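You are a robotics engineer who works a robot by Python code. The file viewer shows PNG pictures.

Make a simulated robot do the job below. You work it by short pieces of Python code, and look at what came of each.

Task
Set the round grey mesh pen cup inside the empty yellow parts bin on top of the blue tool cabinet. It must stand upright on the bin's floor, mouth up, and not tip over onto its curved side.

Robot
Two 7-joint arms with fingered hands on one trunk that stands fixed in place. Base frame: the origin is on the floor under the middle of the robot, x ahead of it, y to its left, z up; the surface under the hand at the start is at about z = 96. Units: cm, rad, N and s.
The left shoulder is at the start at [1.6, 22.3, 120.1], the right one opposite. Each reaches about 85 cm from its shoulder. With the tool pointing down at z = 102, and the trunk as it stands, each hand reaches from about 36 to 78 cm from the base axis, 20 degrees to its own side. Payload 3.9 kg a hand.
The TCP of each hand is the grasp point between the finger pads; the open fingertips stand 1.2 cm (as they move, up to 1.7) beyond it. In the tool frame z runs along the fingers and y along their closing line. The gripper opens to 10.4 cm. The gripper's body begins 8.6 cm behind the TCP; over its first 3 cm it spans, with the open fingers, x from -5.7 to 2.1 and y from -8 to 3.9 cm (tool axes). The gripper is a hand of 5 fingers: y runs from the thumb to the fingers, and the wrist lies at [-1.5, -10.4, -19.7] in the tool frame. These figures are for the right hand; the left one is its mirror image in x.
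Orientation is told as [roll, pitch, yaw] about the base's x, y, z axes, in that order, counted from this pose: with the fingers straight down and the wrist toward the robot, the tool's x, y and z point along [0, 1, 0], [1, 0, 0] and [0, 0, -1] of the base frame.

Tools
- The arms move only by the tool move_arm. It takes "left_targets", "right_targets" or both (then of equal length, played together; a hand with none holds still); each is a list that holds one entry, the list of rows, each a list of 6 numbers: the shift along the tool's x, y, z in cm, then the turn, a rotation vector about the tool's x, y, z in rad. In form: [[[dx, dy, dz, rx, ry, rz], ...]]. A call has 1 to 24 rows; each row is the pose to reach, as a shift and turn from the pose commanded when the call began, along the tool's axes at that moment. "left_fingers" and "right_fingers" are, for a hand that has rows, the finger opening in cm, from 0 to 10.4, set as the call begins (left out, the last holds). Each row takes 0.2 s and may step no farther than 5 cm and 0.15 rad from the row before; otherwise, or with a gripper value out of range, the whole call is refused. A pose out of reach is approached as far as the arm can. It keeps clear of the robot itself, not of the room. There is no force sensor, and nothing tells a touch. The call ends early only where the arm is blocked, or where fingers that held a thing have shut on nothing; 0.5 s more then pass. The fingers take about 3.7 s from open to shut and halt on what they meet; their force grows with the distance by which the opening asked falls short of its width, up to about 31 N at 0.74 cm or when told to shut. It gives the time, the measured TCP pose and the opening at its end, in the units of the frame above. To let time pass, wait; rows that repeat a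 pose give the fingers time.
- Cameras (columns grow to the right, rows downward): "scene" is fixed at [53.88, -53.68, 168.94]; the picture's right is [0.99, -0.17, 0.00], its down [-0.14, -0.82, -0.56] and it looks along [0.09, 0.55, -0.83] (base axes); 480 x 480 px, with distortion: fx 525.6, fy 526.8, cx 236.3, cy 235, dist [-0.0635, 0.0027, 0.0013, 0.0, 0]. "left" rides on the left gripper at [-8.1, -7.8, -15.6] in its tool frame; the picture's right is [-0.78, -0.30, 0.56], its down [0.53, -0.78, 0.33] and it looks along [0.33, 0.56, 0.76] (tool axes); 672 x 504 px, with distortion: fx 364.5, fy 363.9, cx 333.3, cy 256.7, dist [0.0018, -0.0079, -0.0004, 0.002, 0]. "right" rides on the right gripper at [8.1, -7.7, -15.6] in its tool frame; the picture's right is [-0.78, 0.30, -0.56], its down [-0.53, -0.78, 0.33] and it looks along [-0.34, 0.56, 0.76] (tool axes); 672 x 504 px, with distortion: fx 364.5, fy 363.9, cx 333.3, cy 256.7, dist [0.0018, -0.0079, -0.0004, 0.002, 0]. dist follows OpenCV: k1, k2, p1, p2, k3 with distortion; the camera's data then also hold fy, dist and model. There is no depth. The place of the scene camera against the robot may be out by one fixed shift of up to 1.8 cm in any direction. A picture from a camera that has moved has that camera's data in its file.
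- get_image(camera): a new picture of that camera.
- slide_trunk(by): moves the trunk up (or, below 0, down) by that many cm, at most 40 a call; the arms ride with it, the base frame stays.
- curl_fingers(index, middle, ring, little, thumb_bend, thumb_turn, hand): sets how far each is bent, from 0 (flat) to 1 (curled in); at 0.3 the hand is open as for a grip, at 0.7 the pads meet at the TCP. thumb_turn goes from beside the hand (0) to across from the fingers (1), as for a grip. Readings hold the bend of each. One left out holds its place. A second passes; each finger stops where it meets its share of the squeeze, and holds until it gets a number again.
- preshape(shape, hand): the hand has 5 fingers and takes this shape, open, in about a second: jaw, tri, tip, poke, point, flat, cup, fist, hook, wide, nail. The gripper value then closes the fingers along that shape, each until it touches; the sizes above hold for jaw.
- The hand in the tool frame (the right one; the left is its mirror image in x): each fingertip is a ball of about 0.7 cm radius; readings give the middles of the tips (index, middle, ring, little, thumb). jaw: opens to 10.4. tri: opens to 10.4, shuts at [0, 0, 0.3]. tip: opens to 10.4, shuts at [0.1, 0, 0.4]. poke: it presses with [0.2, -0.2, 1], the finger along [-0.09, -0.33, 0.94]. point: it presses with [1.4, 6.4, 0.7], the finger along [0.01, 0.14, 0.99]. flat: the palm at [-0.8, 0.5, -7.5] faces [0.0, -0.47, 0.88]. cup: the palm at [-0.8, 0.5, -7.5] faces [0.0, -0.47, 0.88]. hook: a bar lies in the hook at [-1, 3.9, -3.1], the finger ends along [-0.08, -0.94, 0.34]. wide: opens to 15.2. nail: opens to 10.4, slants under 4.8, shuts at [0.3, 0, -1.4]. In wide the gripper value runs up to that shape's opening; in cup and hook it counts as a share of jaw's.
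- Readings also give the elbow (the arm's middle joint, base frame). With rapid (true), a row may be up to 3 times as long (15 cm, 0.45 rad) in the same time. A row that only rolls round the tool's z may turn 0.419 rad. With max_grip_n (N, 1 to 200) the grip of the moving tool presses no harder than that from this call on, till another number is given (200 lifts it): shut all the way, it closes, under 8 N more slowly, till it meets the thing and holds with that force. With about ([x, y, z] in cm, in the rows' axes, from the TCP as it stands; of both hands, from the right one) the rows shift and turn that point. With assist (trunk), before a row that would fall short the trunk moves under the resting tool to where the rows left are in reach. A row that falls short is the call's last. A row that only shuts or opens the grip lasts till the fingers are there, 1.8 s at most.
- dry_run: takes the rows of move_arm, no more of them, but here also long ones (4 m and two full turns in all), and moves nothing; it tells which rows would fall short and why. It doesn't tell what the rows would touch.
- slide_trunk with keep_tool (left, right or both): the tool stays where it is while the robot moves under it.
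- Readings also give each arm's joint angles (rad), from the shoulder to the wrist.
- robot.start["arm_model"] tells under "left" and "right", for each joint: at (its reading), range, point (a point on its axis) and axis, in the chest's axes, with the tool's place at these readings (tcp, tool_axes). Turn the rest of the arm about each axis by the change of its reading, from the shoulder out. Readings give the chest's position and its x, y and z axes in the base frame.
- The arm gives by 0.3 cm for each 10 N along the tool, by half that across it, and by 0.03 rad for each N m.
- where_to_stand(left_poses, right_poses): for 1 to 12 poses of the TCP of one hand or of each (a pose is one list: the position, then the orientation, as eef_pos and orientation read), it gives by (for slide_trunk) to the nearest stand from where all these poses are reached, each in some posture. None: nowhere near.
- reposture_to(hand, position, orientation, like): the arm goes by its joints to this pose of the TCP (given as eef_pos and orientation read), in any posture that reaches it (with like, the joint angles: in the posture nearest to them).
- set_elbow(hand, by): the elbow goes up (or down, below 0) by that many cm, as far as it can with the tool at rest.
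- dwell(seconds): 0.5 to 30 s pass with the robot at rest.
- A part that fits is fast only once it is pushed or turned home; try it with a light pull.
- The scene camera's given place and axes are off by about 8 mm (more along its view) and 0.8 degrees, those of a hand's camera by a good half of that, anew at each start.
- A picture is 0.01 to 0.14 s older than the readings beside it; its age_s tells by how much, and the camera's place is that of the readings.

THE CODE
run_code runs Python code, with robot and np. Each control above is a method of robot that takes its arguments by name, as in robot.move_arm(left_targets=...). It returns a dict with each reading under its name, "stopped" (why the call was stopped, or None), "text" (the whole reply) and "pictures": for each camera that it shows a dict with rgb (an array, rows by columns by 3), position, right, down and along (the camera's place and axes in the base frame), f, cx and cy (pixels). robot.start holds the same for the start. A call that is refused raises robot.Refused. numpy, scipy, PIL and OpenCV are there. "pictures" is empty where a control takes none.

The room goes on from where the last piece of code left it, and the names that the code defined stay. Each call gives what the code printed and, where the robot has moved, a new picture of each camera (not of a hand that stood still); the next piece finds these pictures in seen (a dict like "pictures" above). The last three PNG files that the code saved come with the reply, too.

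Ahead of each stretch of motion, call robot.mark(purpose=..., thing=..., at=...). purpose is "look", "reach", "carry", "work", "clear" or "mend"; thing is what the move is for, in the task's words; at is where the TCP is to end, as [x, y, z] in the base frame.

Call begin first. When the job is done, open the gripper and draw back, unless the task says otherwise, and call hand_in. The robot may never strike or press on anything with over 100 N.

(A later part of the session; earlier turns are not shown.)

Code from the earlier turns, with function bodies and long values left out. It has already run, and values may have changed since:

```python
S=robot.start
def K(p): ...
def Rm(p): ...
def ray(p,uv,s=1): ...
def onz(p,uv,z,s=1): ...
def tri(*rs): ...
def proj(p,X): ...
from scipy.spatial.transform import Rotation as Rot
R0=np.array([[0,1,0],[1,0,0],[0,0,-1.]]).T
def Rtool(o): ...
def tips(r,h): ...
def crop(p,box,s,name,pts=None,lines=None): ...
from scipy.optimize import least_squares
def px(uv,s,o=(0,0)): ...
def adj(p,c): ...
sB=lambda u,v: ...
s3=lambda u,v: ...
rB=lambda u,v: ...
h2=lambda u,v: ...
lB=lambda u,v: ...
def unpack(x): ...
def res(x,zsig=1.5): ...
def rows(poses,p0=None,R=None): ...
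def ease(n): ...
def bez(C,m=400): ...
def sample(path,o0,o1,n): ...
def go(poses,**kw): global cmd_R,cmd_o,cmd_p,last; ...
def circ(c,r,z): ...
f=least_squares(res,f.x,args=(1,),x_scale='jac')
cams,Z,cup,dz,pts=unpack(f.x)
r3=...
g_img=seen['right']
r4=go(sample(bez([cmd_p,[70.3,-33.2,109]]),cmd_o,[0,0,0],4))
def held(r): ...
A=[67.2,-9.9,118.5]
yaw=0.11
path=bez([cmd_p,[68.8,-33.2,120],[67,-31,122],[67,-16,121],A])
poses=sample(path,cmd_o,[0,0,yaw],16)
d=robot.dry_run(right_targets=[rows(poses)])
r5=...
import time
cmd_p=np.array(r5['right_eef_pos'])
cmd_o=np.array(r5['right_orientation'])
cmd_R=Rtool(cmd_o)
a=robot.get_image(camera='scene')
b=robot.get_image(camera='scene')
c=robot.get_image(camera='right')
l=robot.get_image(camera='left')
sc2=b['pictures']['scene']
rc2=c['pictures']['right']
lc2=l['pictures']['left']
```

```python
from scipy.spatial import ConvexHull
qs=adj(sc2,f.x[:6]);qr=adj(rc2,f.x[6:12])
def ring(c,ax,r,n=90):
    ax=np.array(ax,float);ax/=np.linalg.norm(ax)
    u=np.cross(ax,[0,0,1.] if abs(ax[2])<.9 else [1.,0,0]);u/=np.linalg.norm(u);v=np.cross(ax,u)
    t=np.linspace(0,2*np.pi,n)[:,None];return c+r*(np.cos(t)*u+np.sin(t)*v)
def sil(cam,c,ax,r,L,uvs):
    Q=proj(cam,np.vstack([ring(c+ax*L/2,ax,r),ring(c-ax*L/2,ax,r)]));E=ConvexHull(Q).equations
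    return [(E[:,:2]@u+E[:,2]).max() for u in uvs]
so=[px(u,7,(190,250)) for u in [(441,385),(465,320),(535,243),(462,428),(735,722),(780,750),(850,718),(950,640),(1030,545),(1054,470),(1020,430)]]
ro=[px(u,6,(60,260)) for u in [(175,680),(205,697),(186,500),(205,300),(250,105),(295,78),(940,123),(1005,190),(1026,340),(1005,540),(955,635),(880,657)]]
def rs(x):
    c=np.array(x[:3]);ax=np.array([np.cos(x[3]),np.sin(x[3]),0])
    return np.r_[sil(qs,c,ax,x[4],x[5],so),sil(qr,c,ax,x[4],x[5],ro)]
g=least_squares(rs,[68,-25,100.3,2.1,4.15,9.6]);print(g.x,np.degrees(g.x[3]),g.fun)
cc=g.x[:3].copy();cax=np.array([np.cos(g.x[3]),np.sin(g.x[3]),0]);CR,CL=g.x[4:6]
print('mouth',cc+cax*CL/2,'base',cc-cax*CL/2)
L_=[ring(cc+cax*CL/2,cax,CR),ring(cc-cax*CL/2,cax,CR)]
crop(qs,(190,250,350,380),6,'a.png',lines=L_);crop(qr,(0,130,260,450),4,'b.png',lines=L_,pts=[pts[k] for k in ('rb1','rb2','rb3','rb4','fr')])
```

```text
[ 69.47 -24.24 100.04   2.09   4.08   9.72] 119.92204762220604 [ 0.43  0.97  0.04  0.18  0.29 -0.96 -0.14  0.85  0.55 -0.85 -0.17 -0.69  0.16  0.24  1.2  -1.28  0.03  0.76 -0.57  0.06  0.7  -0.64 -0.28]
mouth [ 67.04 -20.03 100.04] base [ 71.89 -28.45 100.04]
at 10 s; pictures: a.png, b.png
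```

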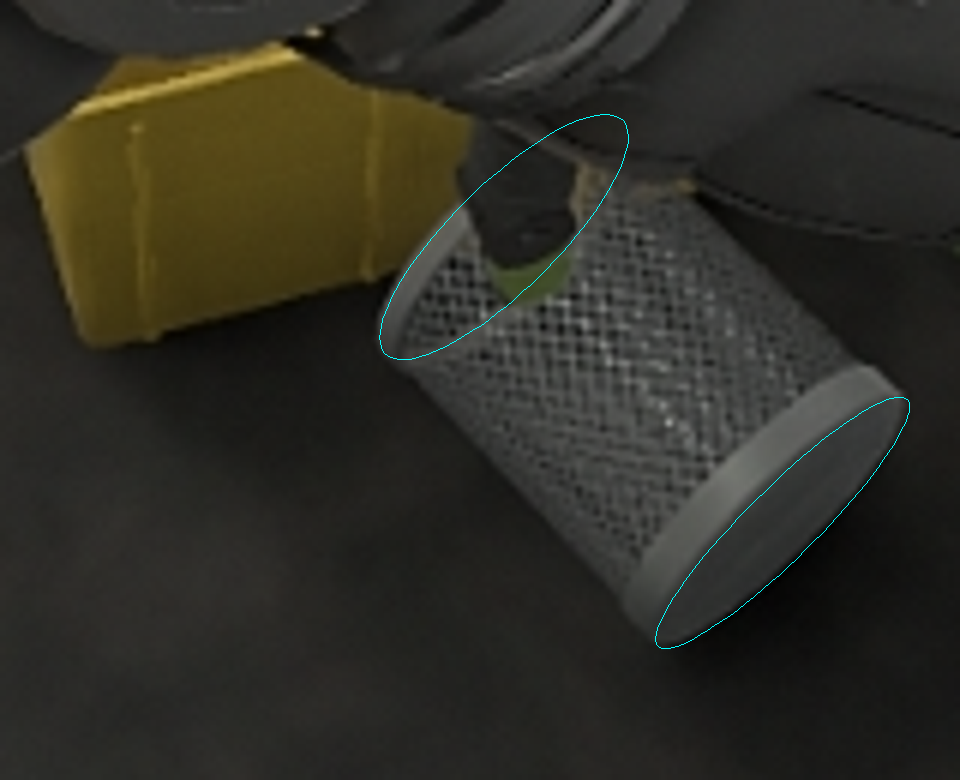

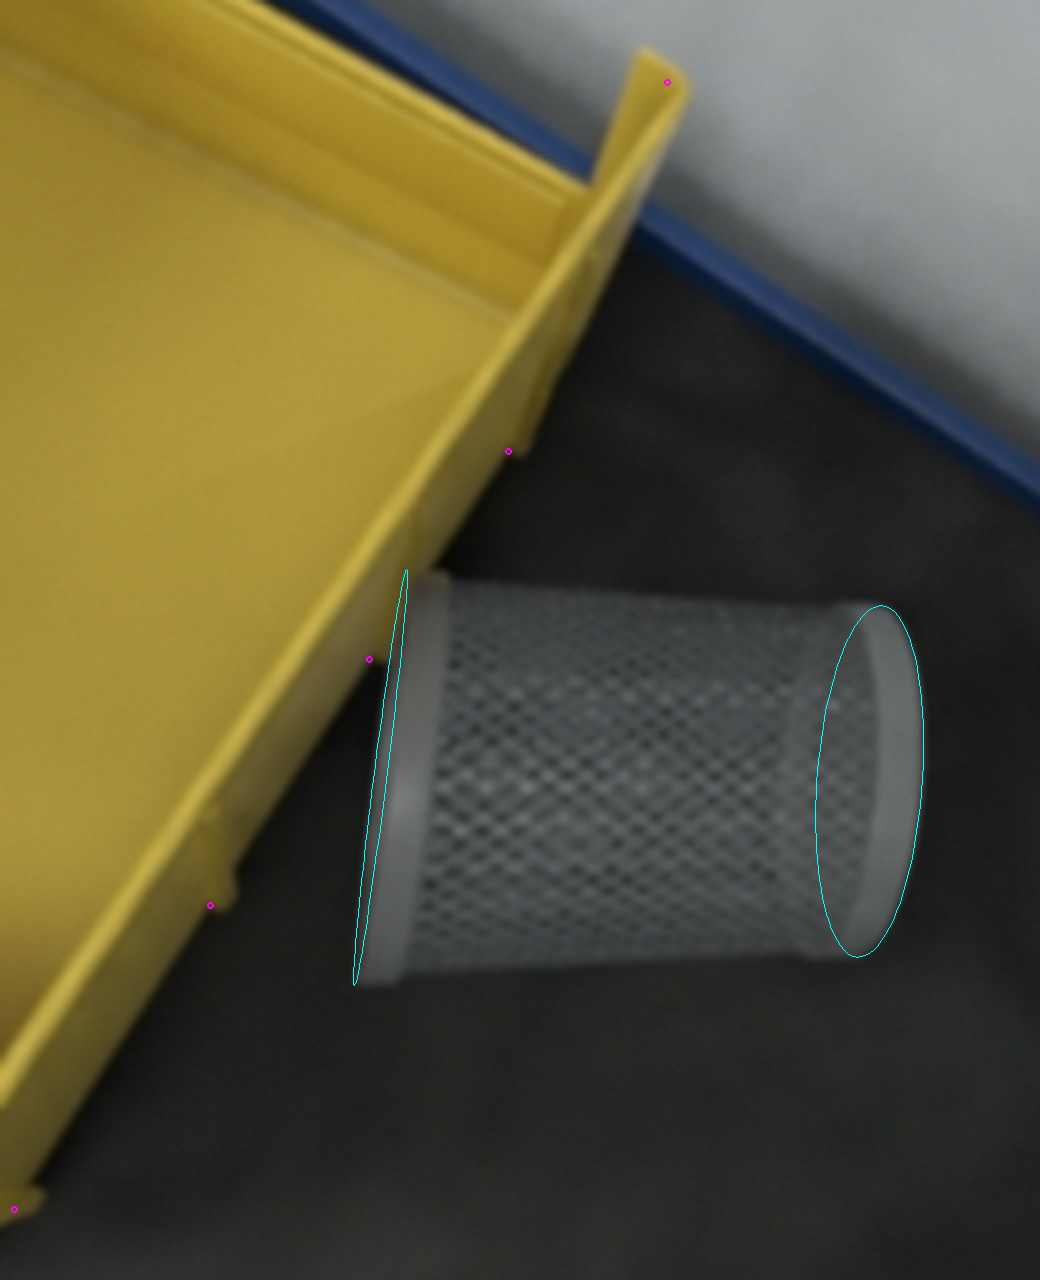

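```python
A_=g_img['rgb'];B_=r4['pictures']['right']['rgb'] if r4['pictures'] else None
print(r4['pictures'].keys(), r5['pictures'].keys())
print(r3['text'][-300:]);print(r4['text'][-300:])
import os;print(os.listdir('.'))
```

```text
dict_keys([]) dict_keys([])
, -1.054, 0.791, -2.08, 1.182, -2.964]
right_elbow: [30.6, -37.8, 117.79]
right joints allow a turn about the tool's z of: [1.047, 0.0]
trunk travel left (down, up): [-31.6, 7.6]
chest position: [-2.0, -0.13, 120.22]
chest axes: [[0.9997, 0.0, -0.0248], [0.0, 1.0, 0.0007], [0.0248, -0.0007, 0.9997]]
1.056, 0.778, -2.065, 1.258, -2.974]
right_elbow: [30.74, -37.51, 120.2]
right joints allow a turn about the tool's z of: [1.047, 0.0]
trunk travel left (down, up): [-31.6, 7.6]
chest position: [-1.98, -0.13, 120.22]
chest axes: [[0.9997, 0.0, -0.0249], [0.0, 1.0, 0.0008], [0.0249, -0.0008, 0.9997]]
['now.json', '.link', 'left0.png', '.new', 'a.png', '.mark', 'c.png', '.shown', 'right0.png', 'scene0.png', 'printed.txt', 'pics', 'b.png']
at 10 s; pictures: none, as the robot has not moved
```

```python
def ori(R): return Rot.from_matrix(R@R0.T).as_euler('xyz')
up=np.array([0,0,1.]);ZM=96.0
cc=np.array([69.5,-24.35,100.1])
def Rgr(az,th):
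    u=np.array([np.cos(az),np.sin(az),0]);a=np.array([-np.sin(az),np.cos(az),0])
    return np.array([a*np.cos(th)-up*np.sin(th),u,-up*np.cos(th)-a*np.sin(th)]).T
th=np.radians(9);Rg=Rgr(np.radians(30),th)
Pg=cc+cax*1.3+Rg[:,2]*0.55
print(Pg,ori(Rg),np.linalg.det(Rg))
c_t=Rg.T@(cc-Pg);a_t=Rg.T@cax
def pose_for(cxy,az,phi,clear):
    R=Rgr(az,th-phi);a=R@a_t
    h=CL/2*abs(a[2])+CR*np.sqrt(max(0,1-a[2]**2))
    return np.array([*cxy,ZM+clear+h])-R@c_t,ori(R)
AM=S['arm_model']['right']
def fk(q,r=None):
    r=r or last;R=np.eye(3);t=np.zeros(3);J=[]
    for i in range(7):
        p=np.array(AM['point'][i]);J.append(R@p+t);Ri=Rot.from_rotvec(np.array(AM['axis'][i])*(q[i]-AM['at'][i])).as_matrix()
        t=t+R@(p-Ri@p);R=R@Ri
    C=np.array(r['chest axes']).T;o=np.array(r['chest position'])
    return o+C@(R@AM['tcp']+t),C@R@np.array(AM['tool_axes']).T,o+np.array(J)@C.T
lo,hi=np.array(AM['range']).T
def ik(p,o,q0):
    Rt=Rtool(o);q0=np.clip(q0,lo+1e-3,hi-1e-3)
    def e(q):
        P_,R_,_=fk(q);return np.r_[P_-p,30*Rot.from_matrix(R_@Rt.T).as_rotvec(),0.3*(q-q0)]
    s=least_squares(e,q0,bounds=(lo,hi));return s.x,np.abs(s.fun[:6]).max()
print(fk(last['right_joint angles'])[0],last['right_eef_pos'])
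for spot,azf in [((56,-36),-30),((60,-35),-10),((62,-35),10),((54,-36),-50)]:
    W=[(Pg+[0.3,-1.5,8],ori(Rg)),(Pg,ori(Rg))]
    for t in np.linspace(0,1,6):
        W.append(pose_for(np.array([67.5,-29])*(1-t)+np.array(spot)*t,np.radians(30+(azf-30)*t),np.pi/2*t,1))
    print(spot,azf,robot.dry_run(right_targets=[rows(W)])['text'])
    q=np.array(last['right_joint angles'])
    for p,o in W:
        q,e=ik(p,o,q);J=fk(q)[2];print('  ',p,q,round(e,2),'elbow',J[3],'wrist',J[5])
```

```text
[ 68.89 -23.3   99.56] [-0.16  0.    0.52] 1.0000000000000002
[ 67.93 -29.68 119.17] [68.17, -29.9, 119.03]
(56, -36) -30 right hand would fall short: row 1, 2, 3, 4, 5 (row 1: joint 7 at its end (1 is at the shoulder); short by 8.9 cm and 0.367 rad; another posture of the arm reaches the last pose; with assist the robot looks for a place from which the rows are in reach)
right fingertips at the last pose, as now bent (base frame): [[60.0, -37.1, 103.6], [60.0, -37.4, 101.9], [59.7, -38.0, 100.3], [59.2, -39.4, 99.1], [52.8, -33.2, 102.9]]
   [ 69.19 -24.8  107.56] [ 1.89  0.61 -1.92  1.18 -1.58  0.83 -3.  ] 2.63 elbow [ 28.61 -39.36 127.55] wrist [ 55.8  -26.08 126.06]
   [ 68.89 -23.3   99.56] [ 1.79  0.57 -2.    1.15 -1.57  0.69 -3.  ] 1.63 elbow [ 29.87 -38.27 124.77] wrist [ 56.64 -25.47 118.63]
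   [ 66.89 -27.95 100.54] [ 1.86  0.69 -2.07  1.26 -1.57  0.66 -3.  ] 2.05 elbow [ 27.4  -41.63 126.09] wrist [ 54.35 -29.5  119.43]
   [ 64.79 -29.14 102.24] [ 1.57  0.8  -1.48  1.18 -1.56  0.97 -3.  ] 1.49 elbow [ 25.88 -44.3  119.69] wrist [ 54.71 -35.15 121.48]
   [ 62.77 -30.51 103.43] [ 1.48  0.89 -1.36  1.13 -1.32  0.95 -2.97] 0.0 elbow [ 23.59 -46.49 118.12] wrist [ 53.45 -41.82 120.33]
   [ 60.72 -32.05 103.99] [ 1.35  1.07 -1.3   1.29 -1.14  0.75 -2.8 ] 0.0 elbow [ 18.74 -49.95 116.47] wrist [ 48.77 -45.88 116.88]
   [ 58.58 -33.75 103.87] [ 1.11  1.23 -1.2   1.47 -0.87  0.42 -2.8 ] 0.0 elbow [ 13.24 -52.42 114.88] wrist [ 43.01 -47.88 111.5 ]
   [ 56.27 -35.53 103.08] [ 0.34  1.17 -0.45  1.62 -0.63  0.18 -3.  ] 0.01 elbow [  7.61 -52.04 107.91] wrist [ 37.38 -47.37 104.7 ]
(60, -35) -10 right hand would fall short: row 1, 2, 3, 4, 5, 6, 7 (row 1: joint 7 at its end (1 is at the shoulder); short by 8.9 cm and 0.367 rad; another posture of the arm reaches the last pose; with assist the robot looks for a place from which the rows are in reach)
right fingertips at the last pose, as now bent (base frame): [[64.1, -34.7, 103.5], [64.2, -35.0, 101.9], [64.2, -35.7, 100.3], [64.1, -37.2, 99.1], [56.0, -33.5, 102.9]]
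   [ 69.19 -24.8  107.56] [ 1.89  0.61 -1.92  1.18 -1.58  0.83 -3.  ] 2.63 elbow [ 28.61 -39.36 127.55] wrist [ 55.8  -26.08 126.06]
   [ 68.89 -23.3   99.56] [ 1.79  0.57 -2.    1.15 -1.57  0.69 -3.  ] 1.63 elbow [ 29.87 -38.27 124.77] wrist [ 56.64 -25.47 118.63]
   [ 66.89 -27.95 100.54] [ 1.86  0.69 -2.07  1.26 -1.57  0.66 -3.  ] 2.05 elbow [ 27.4  -41.63 126.09] wrist [ 54.35 -29.5  119.43]
   [ 65.51 -28.97 102.24] [ 1.58  0.8  -1.5   1.2  -1.57  0.95 -3.  ] 2.81 elbow [ 25.99 -44.19 119.97] wrist [ 54.57 -34.24 121.44]
   [ 64.19 -30.14 103.43] [ 1.3   0.79 -0.96  1.1  -1.57  1.15 -3.  ] 2.16 elbow [ 25.08 -44.37 114.19] wrist [ 54.39 -40.53 120.87]
   [ 62.88 -31.45 103.99] [ 1.07  0.73 -0.5   1.01 -1.56  1.25 -3.  ] 0.85 elbow [ 24.17 -43.41 109.21] wrist [ 53.19 -46.63 117.31]
   [ 61.53 -32.91 103.87] [ 0.89  0.75 -0.31  1.   -1.36  1.17 -2.98] 0.0 elbow [ 21.49 -44.01 105.74] wrist [ 50.46 -50.78 111.49]
   [ 60.1  -34.47 103.08] [ 0.63  0.72 -0.09  1.09 -1.19  1.03 -2.95] 0.0 elbow [ 17.56 -43.52 100.93] wrist [ 46.39 -52.06 104.69]
(62, -35) 10 right hand would fall short: row 1, 2, 3, 4, 5, 6, 7, 8 (row 1: joint 7 at its end (1 is at the shoulder); short by 8.9 cm and 0.367 rad; the last pose is in reach with the trunk moved by -5.0 cm; with assist the robot looks for a place from which the rows are in reach)
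right fingertips at the last pose, as now bent (base frame): [[65.8, -33.3, 103.6], [65.9, -33.6, 101.9], [66.1, -34.2, 100.3], [66.6, -35.6, 99.1], [57.8, -35.0, 102.9]]
   [ 69.19 -24.8  107.56] [ 1.89  0.61 -1.92  1.18 -1.58  0.83 -3.  ] 2.63 elbow [ 28.61 -39.36 127.55] wrist [ 55.8  -26.08 126.06]
   [ 68.89 -23.3   99.56] [ 1.79  0.57 -2.    1.15 -1.57  0.69 -3.  ] 1.63 elbow [ 29.87 -38.27 124.77] wrist [ 56.64 -25.47 118.63]
   [ 66.89 -27.95 100.54] [ 1.86  0.69 -2.07  1.26 -1.57  0.66 -3.  ] 2.05 elbow [ 27.4  -41.63 126.09] wrist [ 54.35 -29.5  119.43]
   [ 65.82 -29.01 102.24] [ 1.6   0.8  -1.53  1.23 -1.57  0.93 -3.  ] 4.07 elbow [ 25.83 -44.36 120.3 ] wrist [ 54.13 -33.57 121.4 ]
   [ 64.81 -30.19 103.43] [ 1.31  0.79 -0.97  1.14 -1.57  1.17 -3.  ] 4.82 elbow [ 25.13 -44.37 114.38] wrist [ 54.11 -39.15 121.53]
   [ 63.85 -31.5  103.99] [ 1.1   0.71 -0.51  1.02 -1.57  1.35 -3.  ] 4.38 elbow [ 24.94 -42.83 109.73] wrist [ 53.71 -45.1  118.94]
   [ 62.89 -32.93 103.87] [ 0.98  0.61 -0.14  0.89 -1.57  1.47 -3.  ] 3.42 elbow [ 24.88 -40.82 106.34] wrist [ 52.72 -50.11 113.86]
   [ 61.91 -34.46 103.08] [ 0.91  0.52  0.18  0.77 -1.57  1.54 -3.  ] 2.43 elbow [ 24.76 -38.79 103.78] wrist [ 51.13 -53.36 107.06]
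(54, -36) -50 right hand would fall short: row 1, 2, 3, 4 (row 1: joint 7 at its end (1 is at the shoulder); short by 8.9 cm and 0.367 rad; another posture of the arm reaches the last pose; with assist the robot looks for a place from which the rows are in reach)
right fingertips at the last pose, as now bent (base frame): [[57.4, -38.4, 103.6], [57.3, -38.7, 101.9], [56.8, -39.2, 100.3], [55.8, -40.3, 99.1], [52.0, -32.3, 102.9]]
   [ 69.19 -24.8  107.56] [ 1.89  0.61 -1.92  1.18 -1.58  0.83 -3.  ] 2.63 elbow [ 28.61 -39.36 127.55] wrist [ 55.8  -26.08 126.06]
   [ 68.89 -23.3   99.56] [ 1.79  0.57 -2.    1.15 -1.57  0.69 -3.  ] 1.63 elbow [ 29.87 -38.27 124.77] wrist [ 56.64 -25.47 118.63]
   [ 66.89 -27.95 100.54] [ 1.86  0.69 -2.07  1.26 -1.57  0.66 -3.  ] 2.05 elbow [ 27.4  -41.63 126.09] wrist [ 54.35 -29.5  119.43]
   [ 64.48 -29.12 102.24] [ 1.58  0.79 -1.5   1.14 -1.54  0.96 -3.  ] 0.26 elbow [ 26.08 -44.09 119.94] wrist [ 55.18 -35.79 121.48]
   [ 62.15 -30.5  103.43] [ 1.53  0.96 -1.45  1.28 -1.45  0.86 -2.69] 0.0 elbow [ 22.01 -47.88 119.  ] wrist [ 51.35 -40.41 120.32]
   [ 59.76 -32.1  103.99] [ 1.44  1.17 -1.46  1.52 -1.49  0.57 -2.28] 0.0 elbow [ 16.11 -51.56 118.09] wrist [ 45.19 -43.15 116.88]
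   [ 57.2  -33.86 103.87] [ 0.97  1.32 -1.11  1.76 -2.2   0.29 -1.37] 0.02 elbow [ 10.1  -53.49 115.21] wrist [ 38.35 -43.18 111.5 ]
   [ 54.42 -35.65 103.08] [ 0.02  0.83  0.02  1.94 -2.79  0.44 -1.16] 0.01 elbow [  3.67 -46.46  98.15] wrist [ 32.61 -40.33 104.68]
at 10 s; pictures: scene
```

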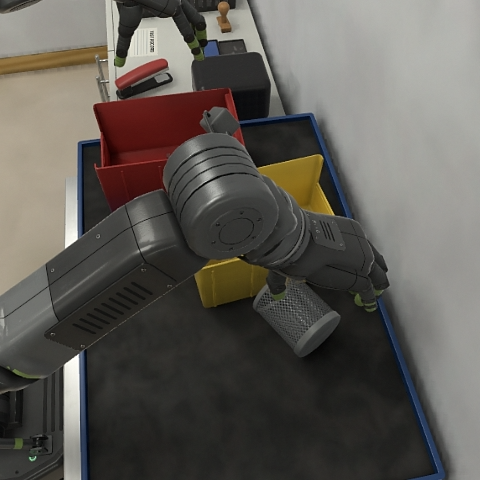

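```python
qnow=np.array(last['right_joint angles'])
def ik_e(p,o,q0,ez):
    Rt=Rtool(o)
    def e(q):
        P_,R_,J=fk(q);return np.r_[P_-p,30*Rot.from_matrix(R_@Rt.T).as_rotvec(),J[3,2]-ez]
    s=least_squares(e,q0);return s.x,np.abs(s.fun).max()
for tr in (0,7,-10):
  for thd in (0,9):
    for pit in (0,15):
        R=Rot.from_rotvec(-cax*np.radians(pit)).as_matrix()@Rgr(np.radians(30),np.radians(thd))
        out=[]
        for h in (8,0):
            for ez in (120,125,130):
                q,e=ik_e(Pg+[0,0,h-tr],ori(R),qnow,ez-(8-h)/2-tr/2);out.append((round(float(q[6]),2),round(float(e),1)))
        print('trunk',tr,'lean',thd,'pitch',pit,out)
```

```text
trunk 0 lean 0 pitch 0 [(-3.42, 0.0), (-3.44, 0.0), (-3.6, 0.0), (-3.43, 0.0), (-3.44, 0.0), (-3.6, 0.0)]
trunk 0 lean 0 pitch 15 [(-3.32, 0.0), (-3.39, 0.0), (-3.62, 0.0), (-3.36, 0.0), (-3.43, 0.0), (-3.73, 0.0)]
trunk 0 lean 9 pitch 0 [(-3.32, 0.0), (-3.3, 0.0), (-3.38, 0.0), (-3.3, 0.0), (-3.27, 0.0), (-3.33, 0.0)]
trunk 0 lean 9 pitch 15 [(-3.14, 0.0), (-3.12, 0.0), (-3.18, 0.0), (-3.12, 0.0), (-3.05, 0.0), (-3.06, 0.0)]
trunk 7 lean 0 pitch 0 [(-3.42, 0.0), (-3.44, 0.0), (-3.6, 0.0), (-3.49, 0.0), (-3.5, 0.0), (-3.71, 0.0)]
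trunk 7 lean 0 pitch 15 [(-3.35, 0.0), (-3.42, 0.0), (-3.71, 0.0), (-3.45, 0.0), (-3.55, 0.0), (-4.06, 0.0)]
trunk 7 lean 9 pitch 0 [(-3.3, 0.0), (-3.27, 0.0), (-3.33, 0.0), (-3.33, 0.0), (-3.28, 0.0), (-3.34, 0.0)]
trunk 7 lean 9 pitch 15 [(-3.12, 0.0), (-3.06, 0.0), (-3.08, 0.0), (-3.14, 0.0), (-3.03, 0.0), (-2.97, 0.0)]
trunk -10 lean 0 pitch 0 [(-3.53, 0.0), (-3.53, 0.0), (-3.85, 0.0), (-3.43, 0.0), (-3.45, 0.0), (-3.61, 0.0)]
trunk -10 lean 0 pitch 15 [(-3.34, 0.0), (-3.42, 0.0), (-3.65, 0.0), (-3.32, 0.0), (-3.39, 0.0), (-3.62, 0.0)]
trunk -10 lean 9 pitch 0 [(-3.42, 0.0), (-3.41, 0.0), (-3.53, 0.0), (-3.33, 0.0), (-3.32, 0.0), (-3.4, 0.0)]
trunk -10 lean 9 pitch 15 [(-3.21, 0.0), (-3.23, 0.0), (-3.36, 0.0), (-3.15, 0.0), (-3.13, 0.0), (-3.21, 0.0)]
at 10 s; pictures: none, as the robot has not moved
```

```python
HP=np.array([[0.6,5.9,1],[-1.1,7.4,-1],[-5,6.5,-1.5],[0,-6.8,1],[2.4,4,-7.5],[-5.8,5,-7],[8.1,-7.7,-15.6],[10,-9,-18],[0,0,0]])
def swing(qa,qb,pr=False):
    out=[];pa=fk(qa)[0];pb=fk(qb)[0]
    for t in np.linspace(0,1,21):
        P_,R_,J=fk(qa+(qb-qa)*t);H=P_+HP@R_.T
        d=pb-pa;u=np.clip((P_-pa)@d/max(d@d,1e-6),0,1)
        out.append([H[:,0].max(),H[:,1].max(),-H[:,2].min(),np.linalg.norm(P_-pa-u*d)])
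        if pr: print(round(t,2),P_,R_[:,2],H[:,0].max().round(1))
    return np.max(out,0)*[1,1,-1,1]
flip=lambda q:np.r_[q[:4],q[4]+np.pi,-q[5],q[6]+np.pi]
for p,o in [([68,-27,112],ori(Rg)),([65,-30,112],ori(Rg)),([62,-31,112],ori(Rg)),([58,-32,112],ori(Rg))]:
    for ez in (116,121):
        qb,e=ik_e(np.array(p,float),o,flip(qnow),ez);print(p,ez,qb,round(e,2),'max x,max y,min z,dev',swing(qnow,qb))
qb,e=ik_e(np.array([62,-31,112.]),ori(Rg),flip(qnow),121);swing(qnow,qb,True)
```

```text
[68, -27, 112] 116 [ 1.4   0.37 -0.46  0.91  0.76 -1.52 -0.41] 0.0 max x,max y,min z,dev [ 83.48 -11.29 110.92  32.28]
[68, -27, 112] 121 [ 1.59  0.54 -1.07  0.91  1.26 -1.29 -0.27] 0.0 max x,max y,min z,dev [ 84.36 -11.88 110.92  30.11]
[65, -30, 112] 116 [ 1.39  0.57 -0.65  1.09  1.   -1.49 -0.31] 0.0 max x,max y,min z,dev [ 82.   -12.28 110.92  30.75]
[65, -30, 112] 121 [ 1.6   0.7  -1.14  1.09  1.34 -1.29 -0.22] 0.0 max x,max y,min z,dev [ 82.39 -12.67 110.92  29.65]
[62, -31, 112] 116 [ 1.38  0.7  -0.74  1.26  1.12 -1.48 -0.22] 0.0 max x,max y,min z,dev [ 80.38 -12.68 110.92  30.15]
[62, -31, 112] 121 [ 1.6   0.81 -1.18  1.26  1.38 -1.28 -0.16] 0.0 max x,max y,min z,dev [ 80.46 -12.98 110.92  29.64]
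[58, -32, 112] 116 [ 1.35  0.84 -0.79  1.45  1.21 -1.48 -0.13] 0.0 max x,max y,min z,dev [ 78.03 -13.17 110.92  29.82]
[58, -32, 112] 121 [ 1.6   0.94 -1.21  1.45  1.41 -1.28 -0.08] 0.0 max x,max y,min z,dev [ 77.84 -13.39 110.92  29.82]
0.0 [ 67.93 -29.68 119.17] [ 0.  0. -1.] 75.4
0.05 [ 69.29 -25.32 120.83] [ 0.08  0.25 -0.96] 76.6
0.1 [ 70.1  -21.39 123.49] [ 0.14  0.5  -0.86] 77.3
0.15 [ 70.46 -18.23 126.97] [ 0.17  0.71 -0.68] 77.6
0.2 [ 70.5  -16.12 131.04] [ 0.18  0.88 -0.44] 77.6
0.25 [ 70.42 -15.25 135.36] [ 0.19  0.97 -0.17] 77.4
0.3 [ 70.36 -15.65 139.56] [0.19 0.97 0.12] 77.3
0.35 [ 70.48 -17.28 143.27] [0.21 0.89 0.4 ] 77.2
0.4 [ 70.86 -19.92 146.14] [0.25 0.73 0.63] 77.3
0.45 [ 71.53 -23.3  147.89] [0.32 0.51 0.8 ] 77.5
0.5 [ 72.46 -27.06 148.32] [0.4  0.26 0.88] 78.1
0.55 [ 73.52 -30.81 147.37] [ 0.5  -0.01  0.87] 78.9
0.6 [ 74.55 -34.2  145.09] [ 0.6  -0.25  0.76] 79.7
0.65 [ 75.36 -36.9  141.64] [ 0.68 -0.46  0.57] 80.3
0.7 [ 75.73 -38.69 137.29] [ 0.74 -0.59  0.32] 80.5
0.75 [ 75.48 -39.45 132.39] [ 0.75 -0.66  0.04] 80.1
0.8 [ 74.45 -39.19 127.3 ] [ 0.72 -0.65 -0.26] 79.1
0.85 [ 72.57 -37.99 122.41] [ 0.63 -0.57 -0.53] 77.8
0.9 [ 69.81 -36.04 118.06] [ 0.48 -0.45 -0.75] 76.2
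0.95 [ 66.25 -33.62 114.52] [ 0.3  -0.3  -0.91] 73.6
1.0 [ 62. -31. 112.] [ 0.08 -0.14 -0.99] 70.0
at 10 s; pictures: none, as the robot has not moved
```

```python
for M,oM in [([59,-33,115],[0,-0.6,0.3]),([60,-33,115],[0,-0.75,0.35]),([58,-34,113],[0,-0.7,0.4])]:
    qa,e=ik_e(np.array(M,float),oM,qnow,120)
    print(M,oM,qa,round(e,2),robot.dry_run(right_targets=[rows([(M,oM)])])['text'].split('\n')[0])
    for p,o in [([66,-28,112],ori(Rg)),([63,-30,112],[-0.1,-0.25,0.5]),([62,-31,112],[-0.05,-0.4,0.5])]:
        qb,e=ik_e(np.array(p,float),o,flip(qnow),120);print('    ',p,qb,round(e,2),swing(qa,qb))
```

```text
[59, -33, 115] [0, -0.6, 0.3] [ 1.54  1.26 -1.34  1.76 -1.93  0.54 -2.75] 0.0 every row is in reach
     [66, -28, 112] [ 1.55  0.62 -1.04  1.05  1.25 -1.33 -0.22] 0.0 [ 78.01 -21.51 110.34  28.51]
     [63, -30, 112] [ 1.56  0.94 -1.24  1.4   1.45 -0.96 -0.07] 0.0 [ 73.53 -21.54 109.35  22.58]
     [62, -31, 112] [ 1.56  1.07 -1.33  1.49  1.59 -0.73 -0.11] 0.0 [ 71.34 -21.86 108.43  19.5 ]
[60, -33, 115] [0, -0.75, 0.35] [ 1.56  1.29 -1.46  1.74 -1.96  0.27 -2.75] 0.0 every row is in reach
     [66, -28, 112] [ 1.55  0.62 -1.04  1.05  1.25 -1.33 -0.22] 0.0 [ 77.68 -21.51 109.63  27.43]
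     [63, -30, 112] [ 1.56  0.94 -1.24  1.4   1.45 -0.96 -0.07] 0.0 [ 73.36 -23.94 109.35  21.32]
     [62, -31, 112] [ 1.56  1.07 -1.33  1.49  1.59 -0.73 -0.11] 0.0 [ 71.43 -24.33 108.43  18.11]
[58, -34, 113] [0, -0.7, 0.4] [ 1.56  1.34 -1.49  1.75 -1.6   0.27 -3.11] 0.0 every row is in reach
     [66, -28, 112] [ 1.55  0.62 -1.04  1.05  1.25 -1.33 -0.22] 0.0 [ 77.47 -21.51 107.85  28.15]
     [63, -30, 112] [ 1.56  0.94 -1.24  1.4   1.45 -0.96 -0.07] 0.0 [ 72.88 -25.85 107.85  22.16]
     [62, -31, 112] [ 1.56  1.07 -1.33  1.49  1.59 -0.73 -0.11] 0.0 [ 70.93 -26.08 107.85  19.15]
at 10 s; pictures: scene
```

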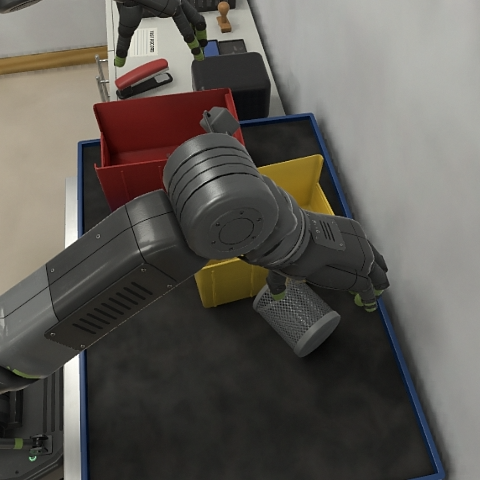

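```python
def Rgp(azd,thd,pit):
    a=np.array([-np.sin(np.radians(azd)),np.cos(np.radians(azd)),0])
    return Rot.from_rotvec(-a*np.radians(pit)).as_matrix()@Rgr(np.radians(azd),np.radians(thd))
nW=np.array([0.116,-0.993,0]);pW=np.array([69.8,-18.45,0])
# hand as spheres (open jaw)
HS=np.array([[.6,5.8,.3,.75],[.6,5.3,-1,.85],[.7,4.4,-3.4,.9],[.8,3.4,-5.4,.95],[.9,2.3,-7.3,1.3],[.9,1,-9,1.4],[-1.1,5.9,.4,.75],[-1.1,6.6,-1.2,.8],[-1.1,6,-3.8,.9],[0,-5.9,.2,.8],[0,-5.3,-1.6,.9],[.2,-4.3,-4.7,1.3],[.5,-3.3,-7.5,1.9],[.4,-3,-9,1.9]])
def wallgap(P_,R):
    X=P_+HS[:,:3]@R.T;d=(X-pW)@nW;dz_=np.maximum(0,X[:,2]-108.3)
    return (np.where(dz_>0,np.hypot(d,dz_),d)-HS[:,3]).min().round(2),(X[:,2]-HS[:,3]).min().round(2)
for azd,thd,pit in [(30,12,17),(30,15,17),(27,12,17),(25,12,15),(25,15,15),(22,12,12),(30,18,15)]:
    R=Rgp(azd,thd,pit);P_=cc+cax*1.2+R[:,2]*.5;Pp=P_-R[:,2]*6.5+nW*1.0
    qs_=[ik_e(p,ori(R),qnow,ez)[0] for p,ez in((Pp,119),(P_,116))]
    print(azd,thd,pit,'gap',wallgap(P_,R),wallgap(Pp,R),qs_[0][4:],qs_[1][4:],robot.dry_run(right_targets=[rows([(Pp,ori(R)),(P_,ori(R))])])['text'].split('\n')[0])
```

```text
30 12 17 gap (np.float64(1.19), np.float64(96.92)) (np.float64(1.77), np.float64(103.0)) [-1.95  0.73 -2.99] [-2.    0.63 -3.02] every row is in reach
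30 15 17 gap (np.float64(0.87), np.float64(96.93)) (np.float64(1.43), np.float64(102.93)) [-2.05  0.75 -2.92] [-2.11  0.64 -2.94] every row is in reach
27 12 17 gap (np.float64(1.16), np.float64(96.92)) (np.float64(1.88), np.float64(103.0)) [-2.03  0.76 -2.88] [-2.09  0.65 -2.9 ] every row is in reach
25 12 15 gap (np.float64(1.07), np.float64(97.11)) (np.float64(1.87), np.float64(103.25)) [-2.05  0.83 -2.86] [-2.12  0.72 -2.87] every row is in reach
25 15 15 gap (np.float64(0.74), np.float64(97.12)) (np.float64(1.53), np.float64(103.18)) [-2.14  0.85 -2.8 ] [-2.21  0.74 -2.81] every row is in reach
22 12 12 gap (np.float64(0.96), np.float64(97.4)) (np.float64(1.9), np.float64(103.62)) [-2.08  0.93 -2.84] [-2.15  0.81 -2.84] every row is in reach
30 18 15 gap (np.float64(0.46), np.float64(97.13)) (np.float64(1.0), np.float64(103.1)) [-2.12  0.81 -2.89] [-2.18  0.7  -2.92] every row is in reach
at 10 s; pictures: scene
```

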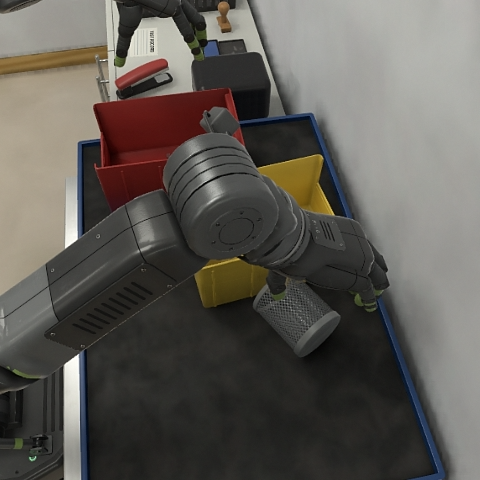

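```python
THD=14
Rg=Rgp(30,THD,18);Pg=cc+cax*1.2+Rg[:,2]*.5;Pp=Pg-Rg[:,2]*6.5+nW*1.0
print(Pg,ori(Rg),wallgap(Pg,Rg),'camera',Pg+Rg@[8.1,-7.7,-15.6])
c_t=Rg.T@(cc-Pg);a_t=Rg.T@cax
def pose_for(cxy,R,clear):
    a=R@a_t;h=CL/2*abs(a[2])+CR*np.sqrt(max(0,1-a[2]**2))
    return np.array([*cxy,ZM+clear+h])-R@c_t,ori(R)
from scipy.spatial.transform import Slerp
def sl(Ra,Rb,t): return Slerp([0,1],Rot.from_matrix([Ra,Rb]))(t).as_matrix()
for spot in [(58,-33),(62,-32),(66,-32),(52,-33)]:
  for azf in (-10,-20,-30,-45):
    Rf=Rgp(azf,THD-90,0)
    W=[(Pp,ori(Rg)),(Pg,ori(Rg))]
    for t in np.linspace(0,1,7):
        W.append(pose_for(np.array([68.5,-26.5])*(1-t)+np.array(spot)*t,sl(Rg,Rf,t),1 if t<1 else 0))
    q=qnow
    for p,o in W: q,e=ik(p,o,q)
    J=fk(q)[2]
    Pf=W[-1][0];W+=[(Pf-Rf[:,2]*4+up*6,ori(Rf)),(np.array([*spot,110.]),[0,0,0]),(np.array([*spot,104.]),[0,0,0])]
    print(spot,azf,q,round(e,2),'elb',J[3],'wr',J[5],robot.dry_run(right_targets=[rows(W)])['text'].split('\n')[0][:150])
```

```text
[ 69.09 -23.34  99.64] [-0.24 -0.31  0.52] (np.float64(1.02), np.float64(96.83)) camera [ 53.41 -18.96 109.79]
(58, -33) -10 [ 0.56  0.86 -0.27  1.27 -1.08  0.86 -2.92] 0.0 elb [ 14.44 -46.59 102.31] wr [ 44.41 -49.91 105.27] right hand would fall short: row 5, 6, 7, 8 (row 5: joint 7 at its end (1 is at the shoulder); short by 1.5 cm and 0.192 rad; another posture of the a
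(58, -33) -20 [ 0.62  1.11 -0.69  1.47 -0.7   0.39 -3.  ] 0.0 elb [ 11.76 -51.02 108.17] wr [ 41.69 -47.29 105.27] every row is in reach
(58, -33) -30 [ 0.63  1.19 -0.8   1.63 -1.15  0.08 -2.47] 0.01 elb [ 10.54 -52.06 109.9 ] wr [ 39.45 -44.22 105.28] every row is in reach
(58, -33) -45 [ 0.26  0.89 -0.23  1.81 -2.69  0.45 -1.23] 0.0 elb [  8.47 -47.38 100.25] wr [ 37.17 -39.06 105.26] every row is in reach
(62, -32) -10 [ 0.69  0.7  -0.2   1.1  -1.27  0.97 -2.93] 0.0 elb [ 18.97 -42.87 101.44] wr [ 48.41 -48.91 105.27] right hand would fall short: row 5, 6, 7, 8, 9, 10, 11 (row 5: joint 7 at its end (1 is at the shoulder); short by 1.5 cm and 0.262 rad; another postu
(62, -32) -20 [ 0.77  1.   -0.76  1.31 -0.8   0.44 -2.95] 0.0 elb [ 15.56 -48.93 107.19] wr [ 45.68 -46.29 105.27] every row is in reach
(62, -32) -30 [ 0.8   1.08 -0.92  1.49 -1.17  0.12 -2.46] 0.01 elb [ 14.24 -50.38 109.05] wr [ 43.45 -43.23 105.27] every row is in reach
(62, -32) -45 [ 0.42  0.81 -0.32  1.68 -2.66  0.46 -1.31] 0.0 elb [ 12.34 -45.51  99.68] wr [ 41.17 -38.06 105.26] every row is in reach
(66, -32) -10 [ 0.85  0.5   0.02  0.85 -1.55  1.13 -3.  ] 0.11 elb [ 24.11 -38.06 102.22] wr [ 52.27 -48.79 105.4 ] right hand would fall short: row 5, 6, 7, 8, 9, 10, 11 (row 5: joint 7 at its end (1 is at the shoulder); short by 1.2 cm and 0.262 rad; another postu
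(66, -32) -20 [ 0.84  0.84 -0.67  1.1  -0.95  0.56 -2.93] 0.0 elb [ 19.39 -45.7  105.68] wr [ 49.68 -46.29 105.27] every row is in reach
(66, -32) -30 [ 0.87  0.95 -0.89  1.3  -1.11  0.22 -2.6 ] 0.0 elb [ 17.61 -47.98 107.62] wr [ 47.45 -43.24 105.27] every row is in reach
(66, -32) -45 [ 0.57  0.75 -0.4   1.51 -2.58  0.42 -1.42] 0.0 elb [ 15.9  -44.01 100.19] wr [ 45.17 -38.06 105.26] every row is in reach
(52, -33) -10 [ 0.32  1.08 -0.28  1.52 -0.82  0.68 -3.  ] 0.0 elb [  8.13 -50.78 105.41] wr [ 38.42 -49.91 105.27] every row is in reach
(52, -33) -20 [ 0.24  1.22 -0.37  1.69 -0.7   0.33 -3.  ] 0.01 elb [  6.07 -52.63 108.75] wr [ 35.69 -47.29 105.28] every row is in reach
(52, -33) -30 [ 0.86  1.42 -1.24  1.84 -1.51 -0.17 -1.98] 0.01 elb [  7.03 -54.3  116.17] wr [ 33.45 -44.25 105.26] right hand would fall short: row 11, 12 (row 11: joint 2, 5 at its end (1 is at the shoulder); short by 1.0 cm and 0.367 rad; another posture of the a
(52, -33) -45 [-0.02  0.95 -0.04  2.01 -2.79  0.45 -1.1 ] 0.0 elb [  2.81 -48.86 101.07] wr [ 31.17 -39.06 105.26] every row is in reach
at 10 s; pictures: scene
```

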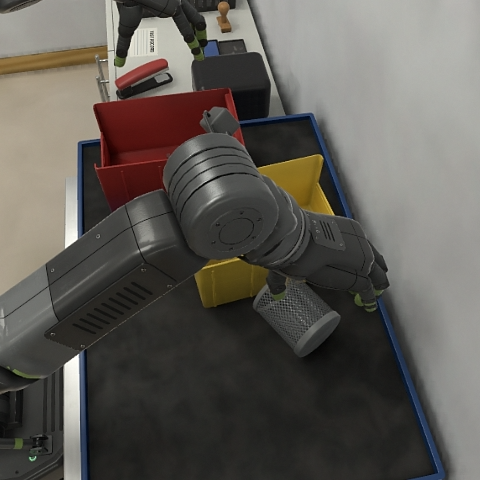

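```python
def sampleR(path,Ra,Rb,n):
    return [(p,ori(sl(Ra,Rb,u))) for (p,_),u in zip(sample(path,[0]*3,[0]*3,n),np.clip(ease(n),0,1))]
_go=go
def go(poses,**kw):
    global cmd_p,cmd_R,cmd_o
    r=_go(poses,**kw)
    if r['stopped']:
        cmd_p=np.array(r['right_eef_pos']);cmd_o=np.array(r['right_orientation']);cmd_R=Rtool(cmd_o)
    return r
Pp=Pg-Rg[:,2]*5.5-cax*0.8
poses=sampleR(bez([cmd_p,Pp-Rg[:,2]*5-cax*2,Pp]),cmd_R,Rg,10)
print([float(wallgap(p,Rtool(o))[0]) for p,o in poses])
d=robot.dry_run(right_targets=[rows(poses+[(Pg,ori(Rg))])])['text'];print(d)
if 'every row is in reach' in d:
    robot.mark(purpose='mend',thing='round grey mesh pen cup, fallen on its side',at=[float(v) for v in Pg])
    r6=go(poses,right_fingers=10.4)
    rc3=robot.get_image(camera='right')['pictures']['right'];sc3=robot.get_image(camera='scene')['pictures']['scene']
    L_=[ring(cc+cax*CL/2,cax,CR),ring(cc-cax*CL/2,cax,CR)]
    crop(adj(rc3,f.x[6:12]),(130,190,450,504),4,'a.png',lines=L_,pts=[pts[k] for k in ('rb2','rb3','rb4')])
    crop(adj(sc3,f.x[:6]),(130,190,380,400),5,'b.png',lines=L_,pts=tips(r6,'right'))
```

```text
[13.78, 12.72, 11.2, 9.15, 6.95, 4.85, 3.19, 2.18, 1.62, 1.44]
every row is in reach
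right fingertips at the last pose, as now bent (base frame): [[72.3, -21.0, 100.3], [73.1, -22.4, 100.7], [73.7, -23.8, 101.5], [74.0, -24.9, 103.1], [65.8, -25.5, 98.0]]
stopped None t 12.6 cmd [ 67.4  -23.71 104.71]
right_eef_pos [67.45, -23.73, 104.53]
right_orientation [-0.24, -0.312, 0.522]
right_gripper_width 10.23
right_shape jaw
right_bend [0.31, 0.3, 0.3, 0.32, 0.3, 0.97]
right_fingertips [[0.65, 5.81, 0.31], [-1.12, 5.92, 0.43], [-2.79, 6.06, 0.06], [-4.26, 5.59, -1.81], [-0.02, -6.03, 0.24]]
right_joint angles [1.36, 0.773, -1.194, 1.417, -2.119, 0.819, -3.005]
right_elbow [25.81, -43.91, 114.99]
right joints allow a turn about the tool's z of [2.618, 0.0]
chest position [-2.22, -0.18, 120.23]
at 13 s; pictures: scene, right, a.png, b.png
```

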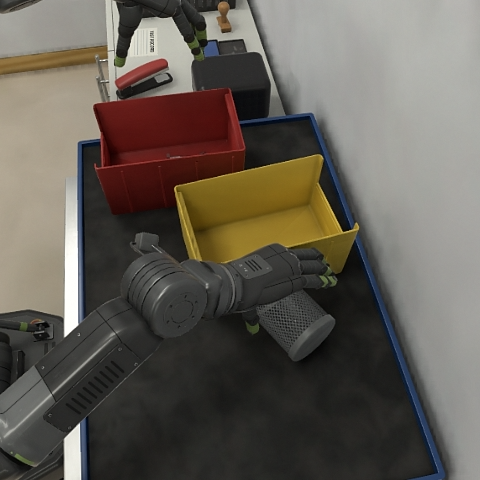

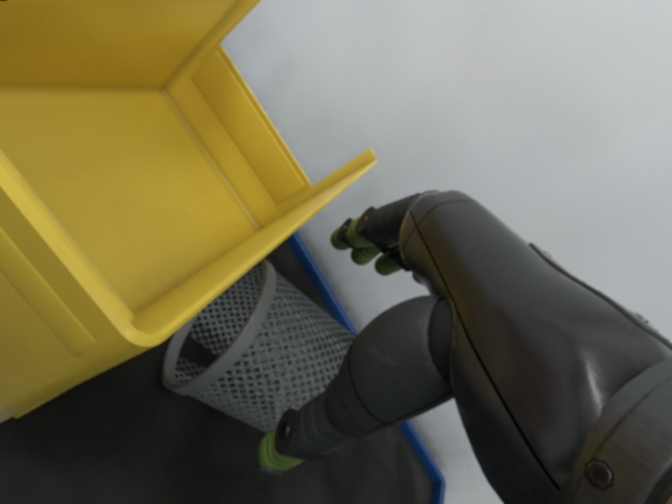

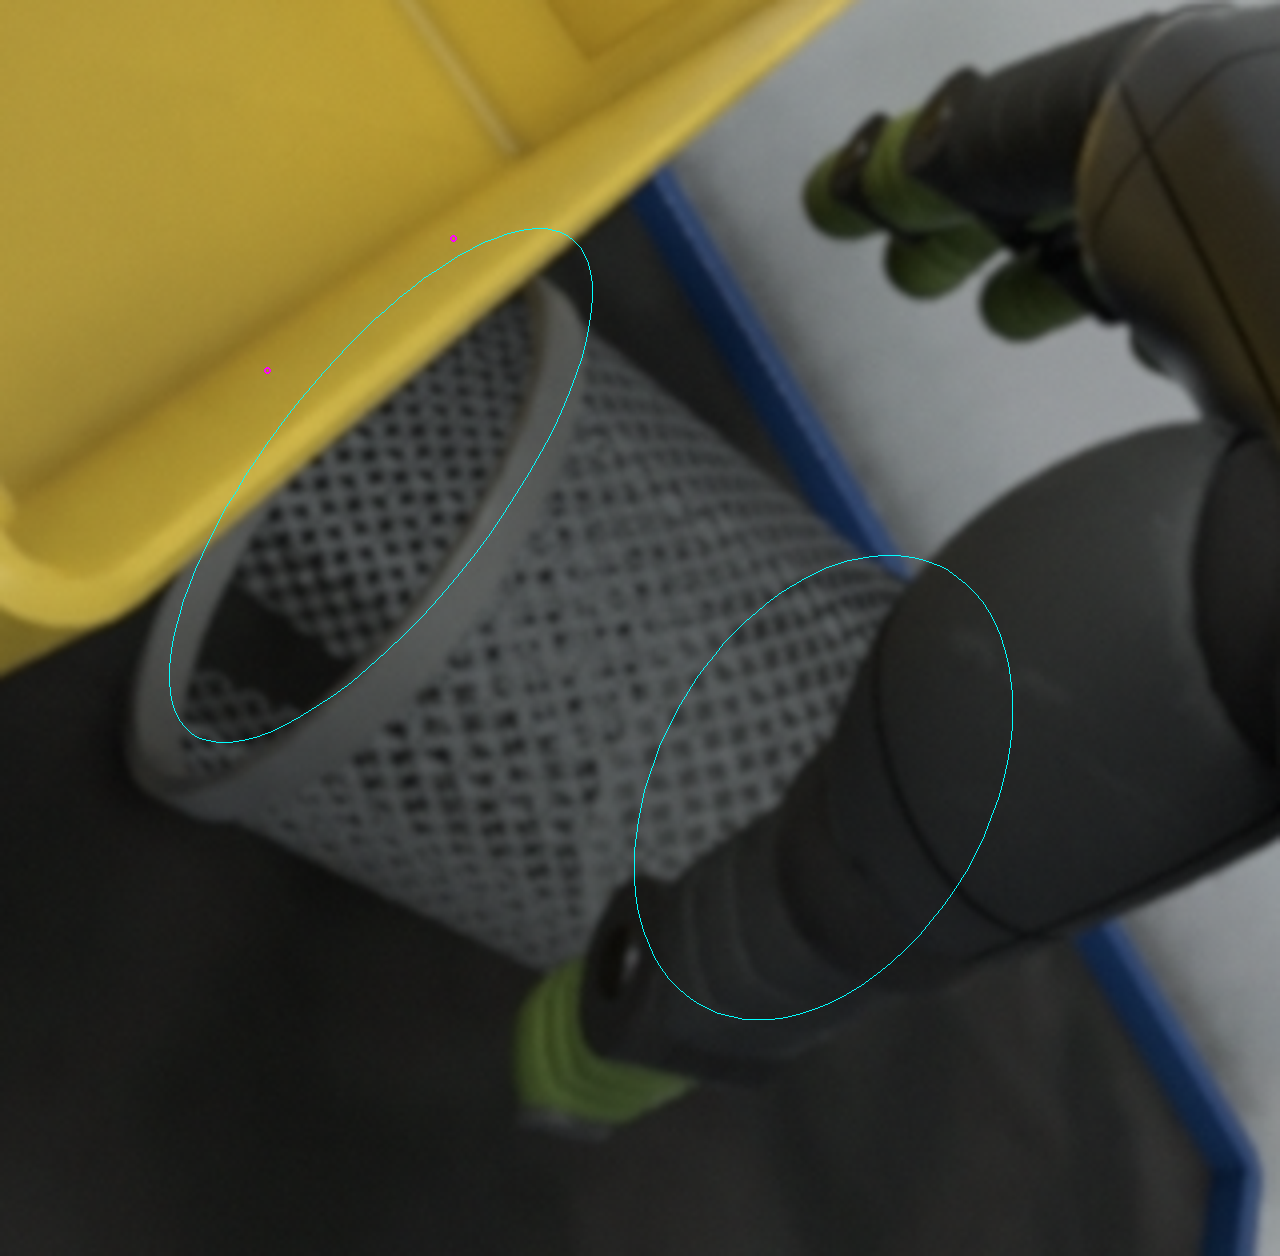

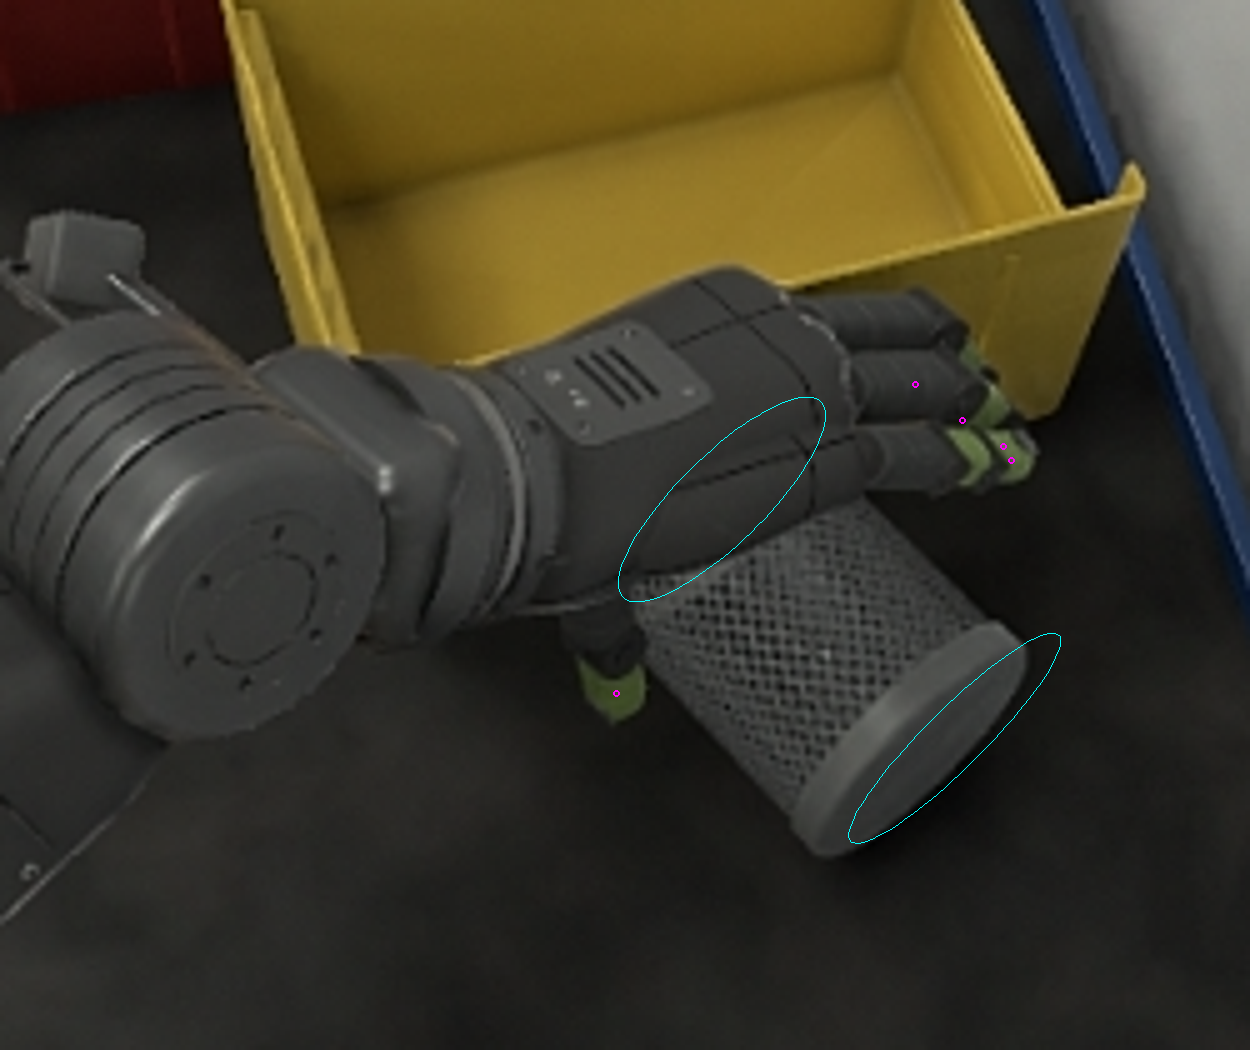

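```python
def snap(): return robot.get_image(camera='scene')['pictures']['scene'],robot.get_image(camera='right')['pictures']['right']
def edge(im):
    g_=im['rgb'][318:368,280:350].astype(float).mean(2);m=np.clip((g_-45)/15,0,1);y,x=np.mgrid[318:368,280:350]
    return np.array([(m*x).sum(),(m*y).sum()])/m.sum()
print(edge(sc2),edge(sc3),edge(seen['scene']),edge(snap()[0]))
for i in range(2):
    r=robot.dwell(seconds=0.5);sc3,rc3=snap();print(r['t'],edge(sc3))
crop(adj(rc3,f.x[6:12]),(130,190,450,504),4,'a.png',lines=L_)
crop(adj(sc3,f.x[:6]),(230,270,350,380),8,'b.png',lines=L_,pts=tips(r6,'right'))
```

```text
[304.86 329.93] [304.   332.81] [304.01 332.81] [303.98 332.84]
13.1 [304.   332.83]
13.6 [303.96 332.83]
at 14 s; pictures: scene, a.png, b.png
```

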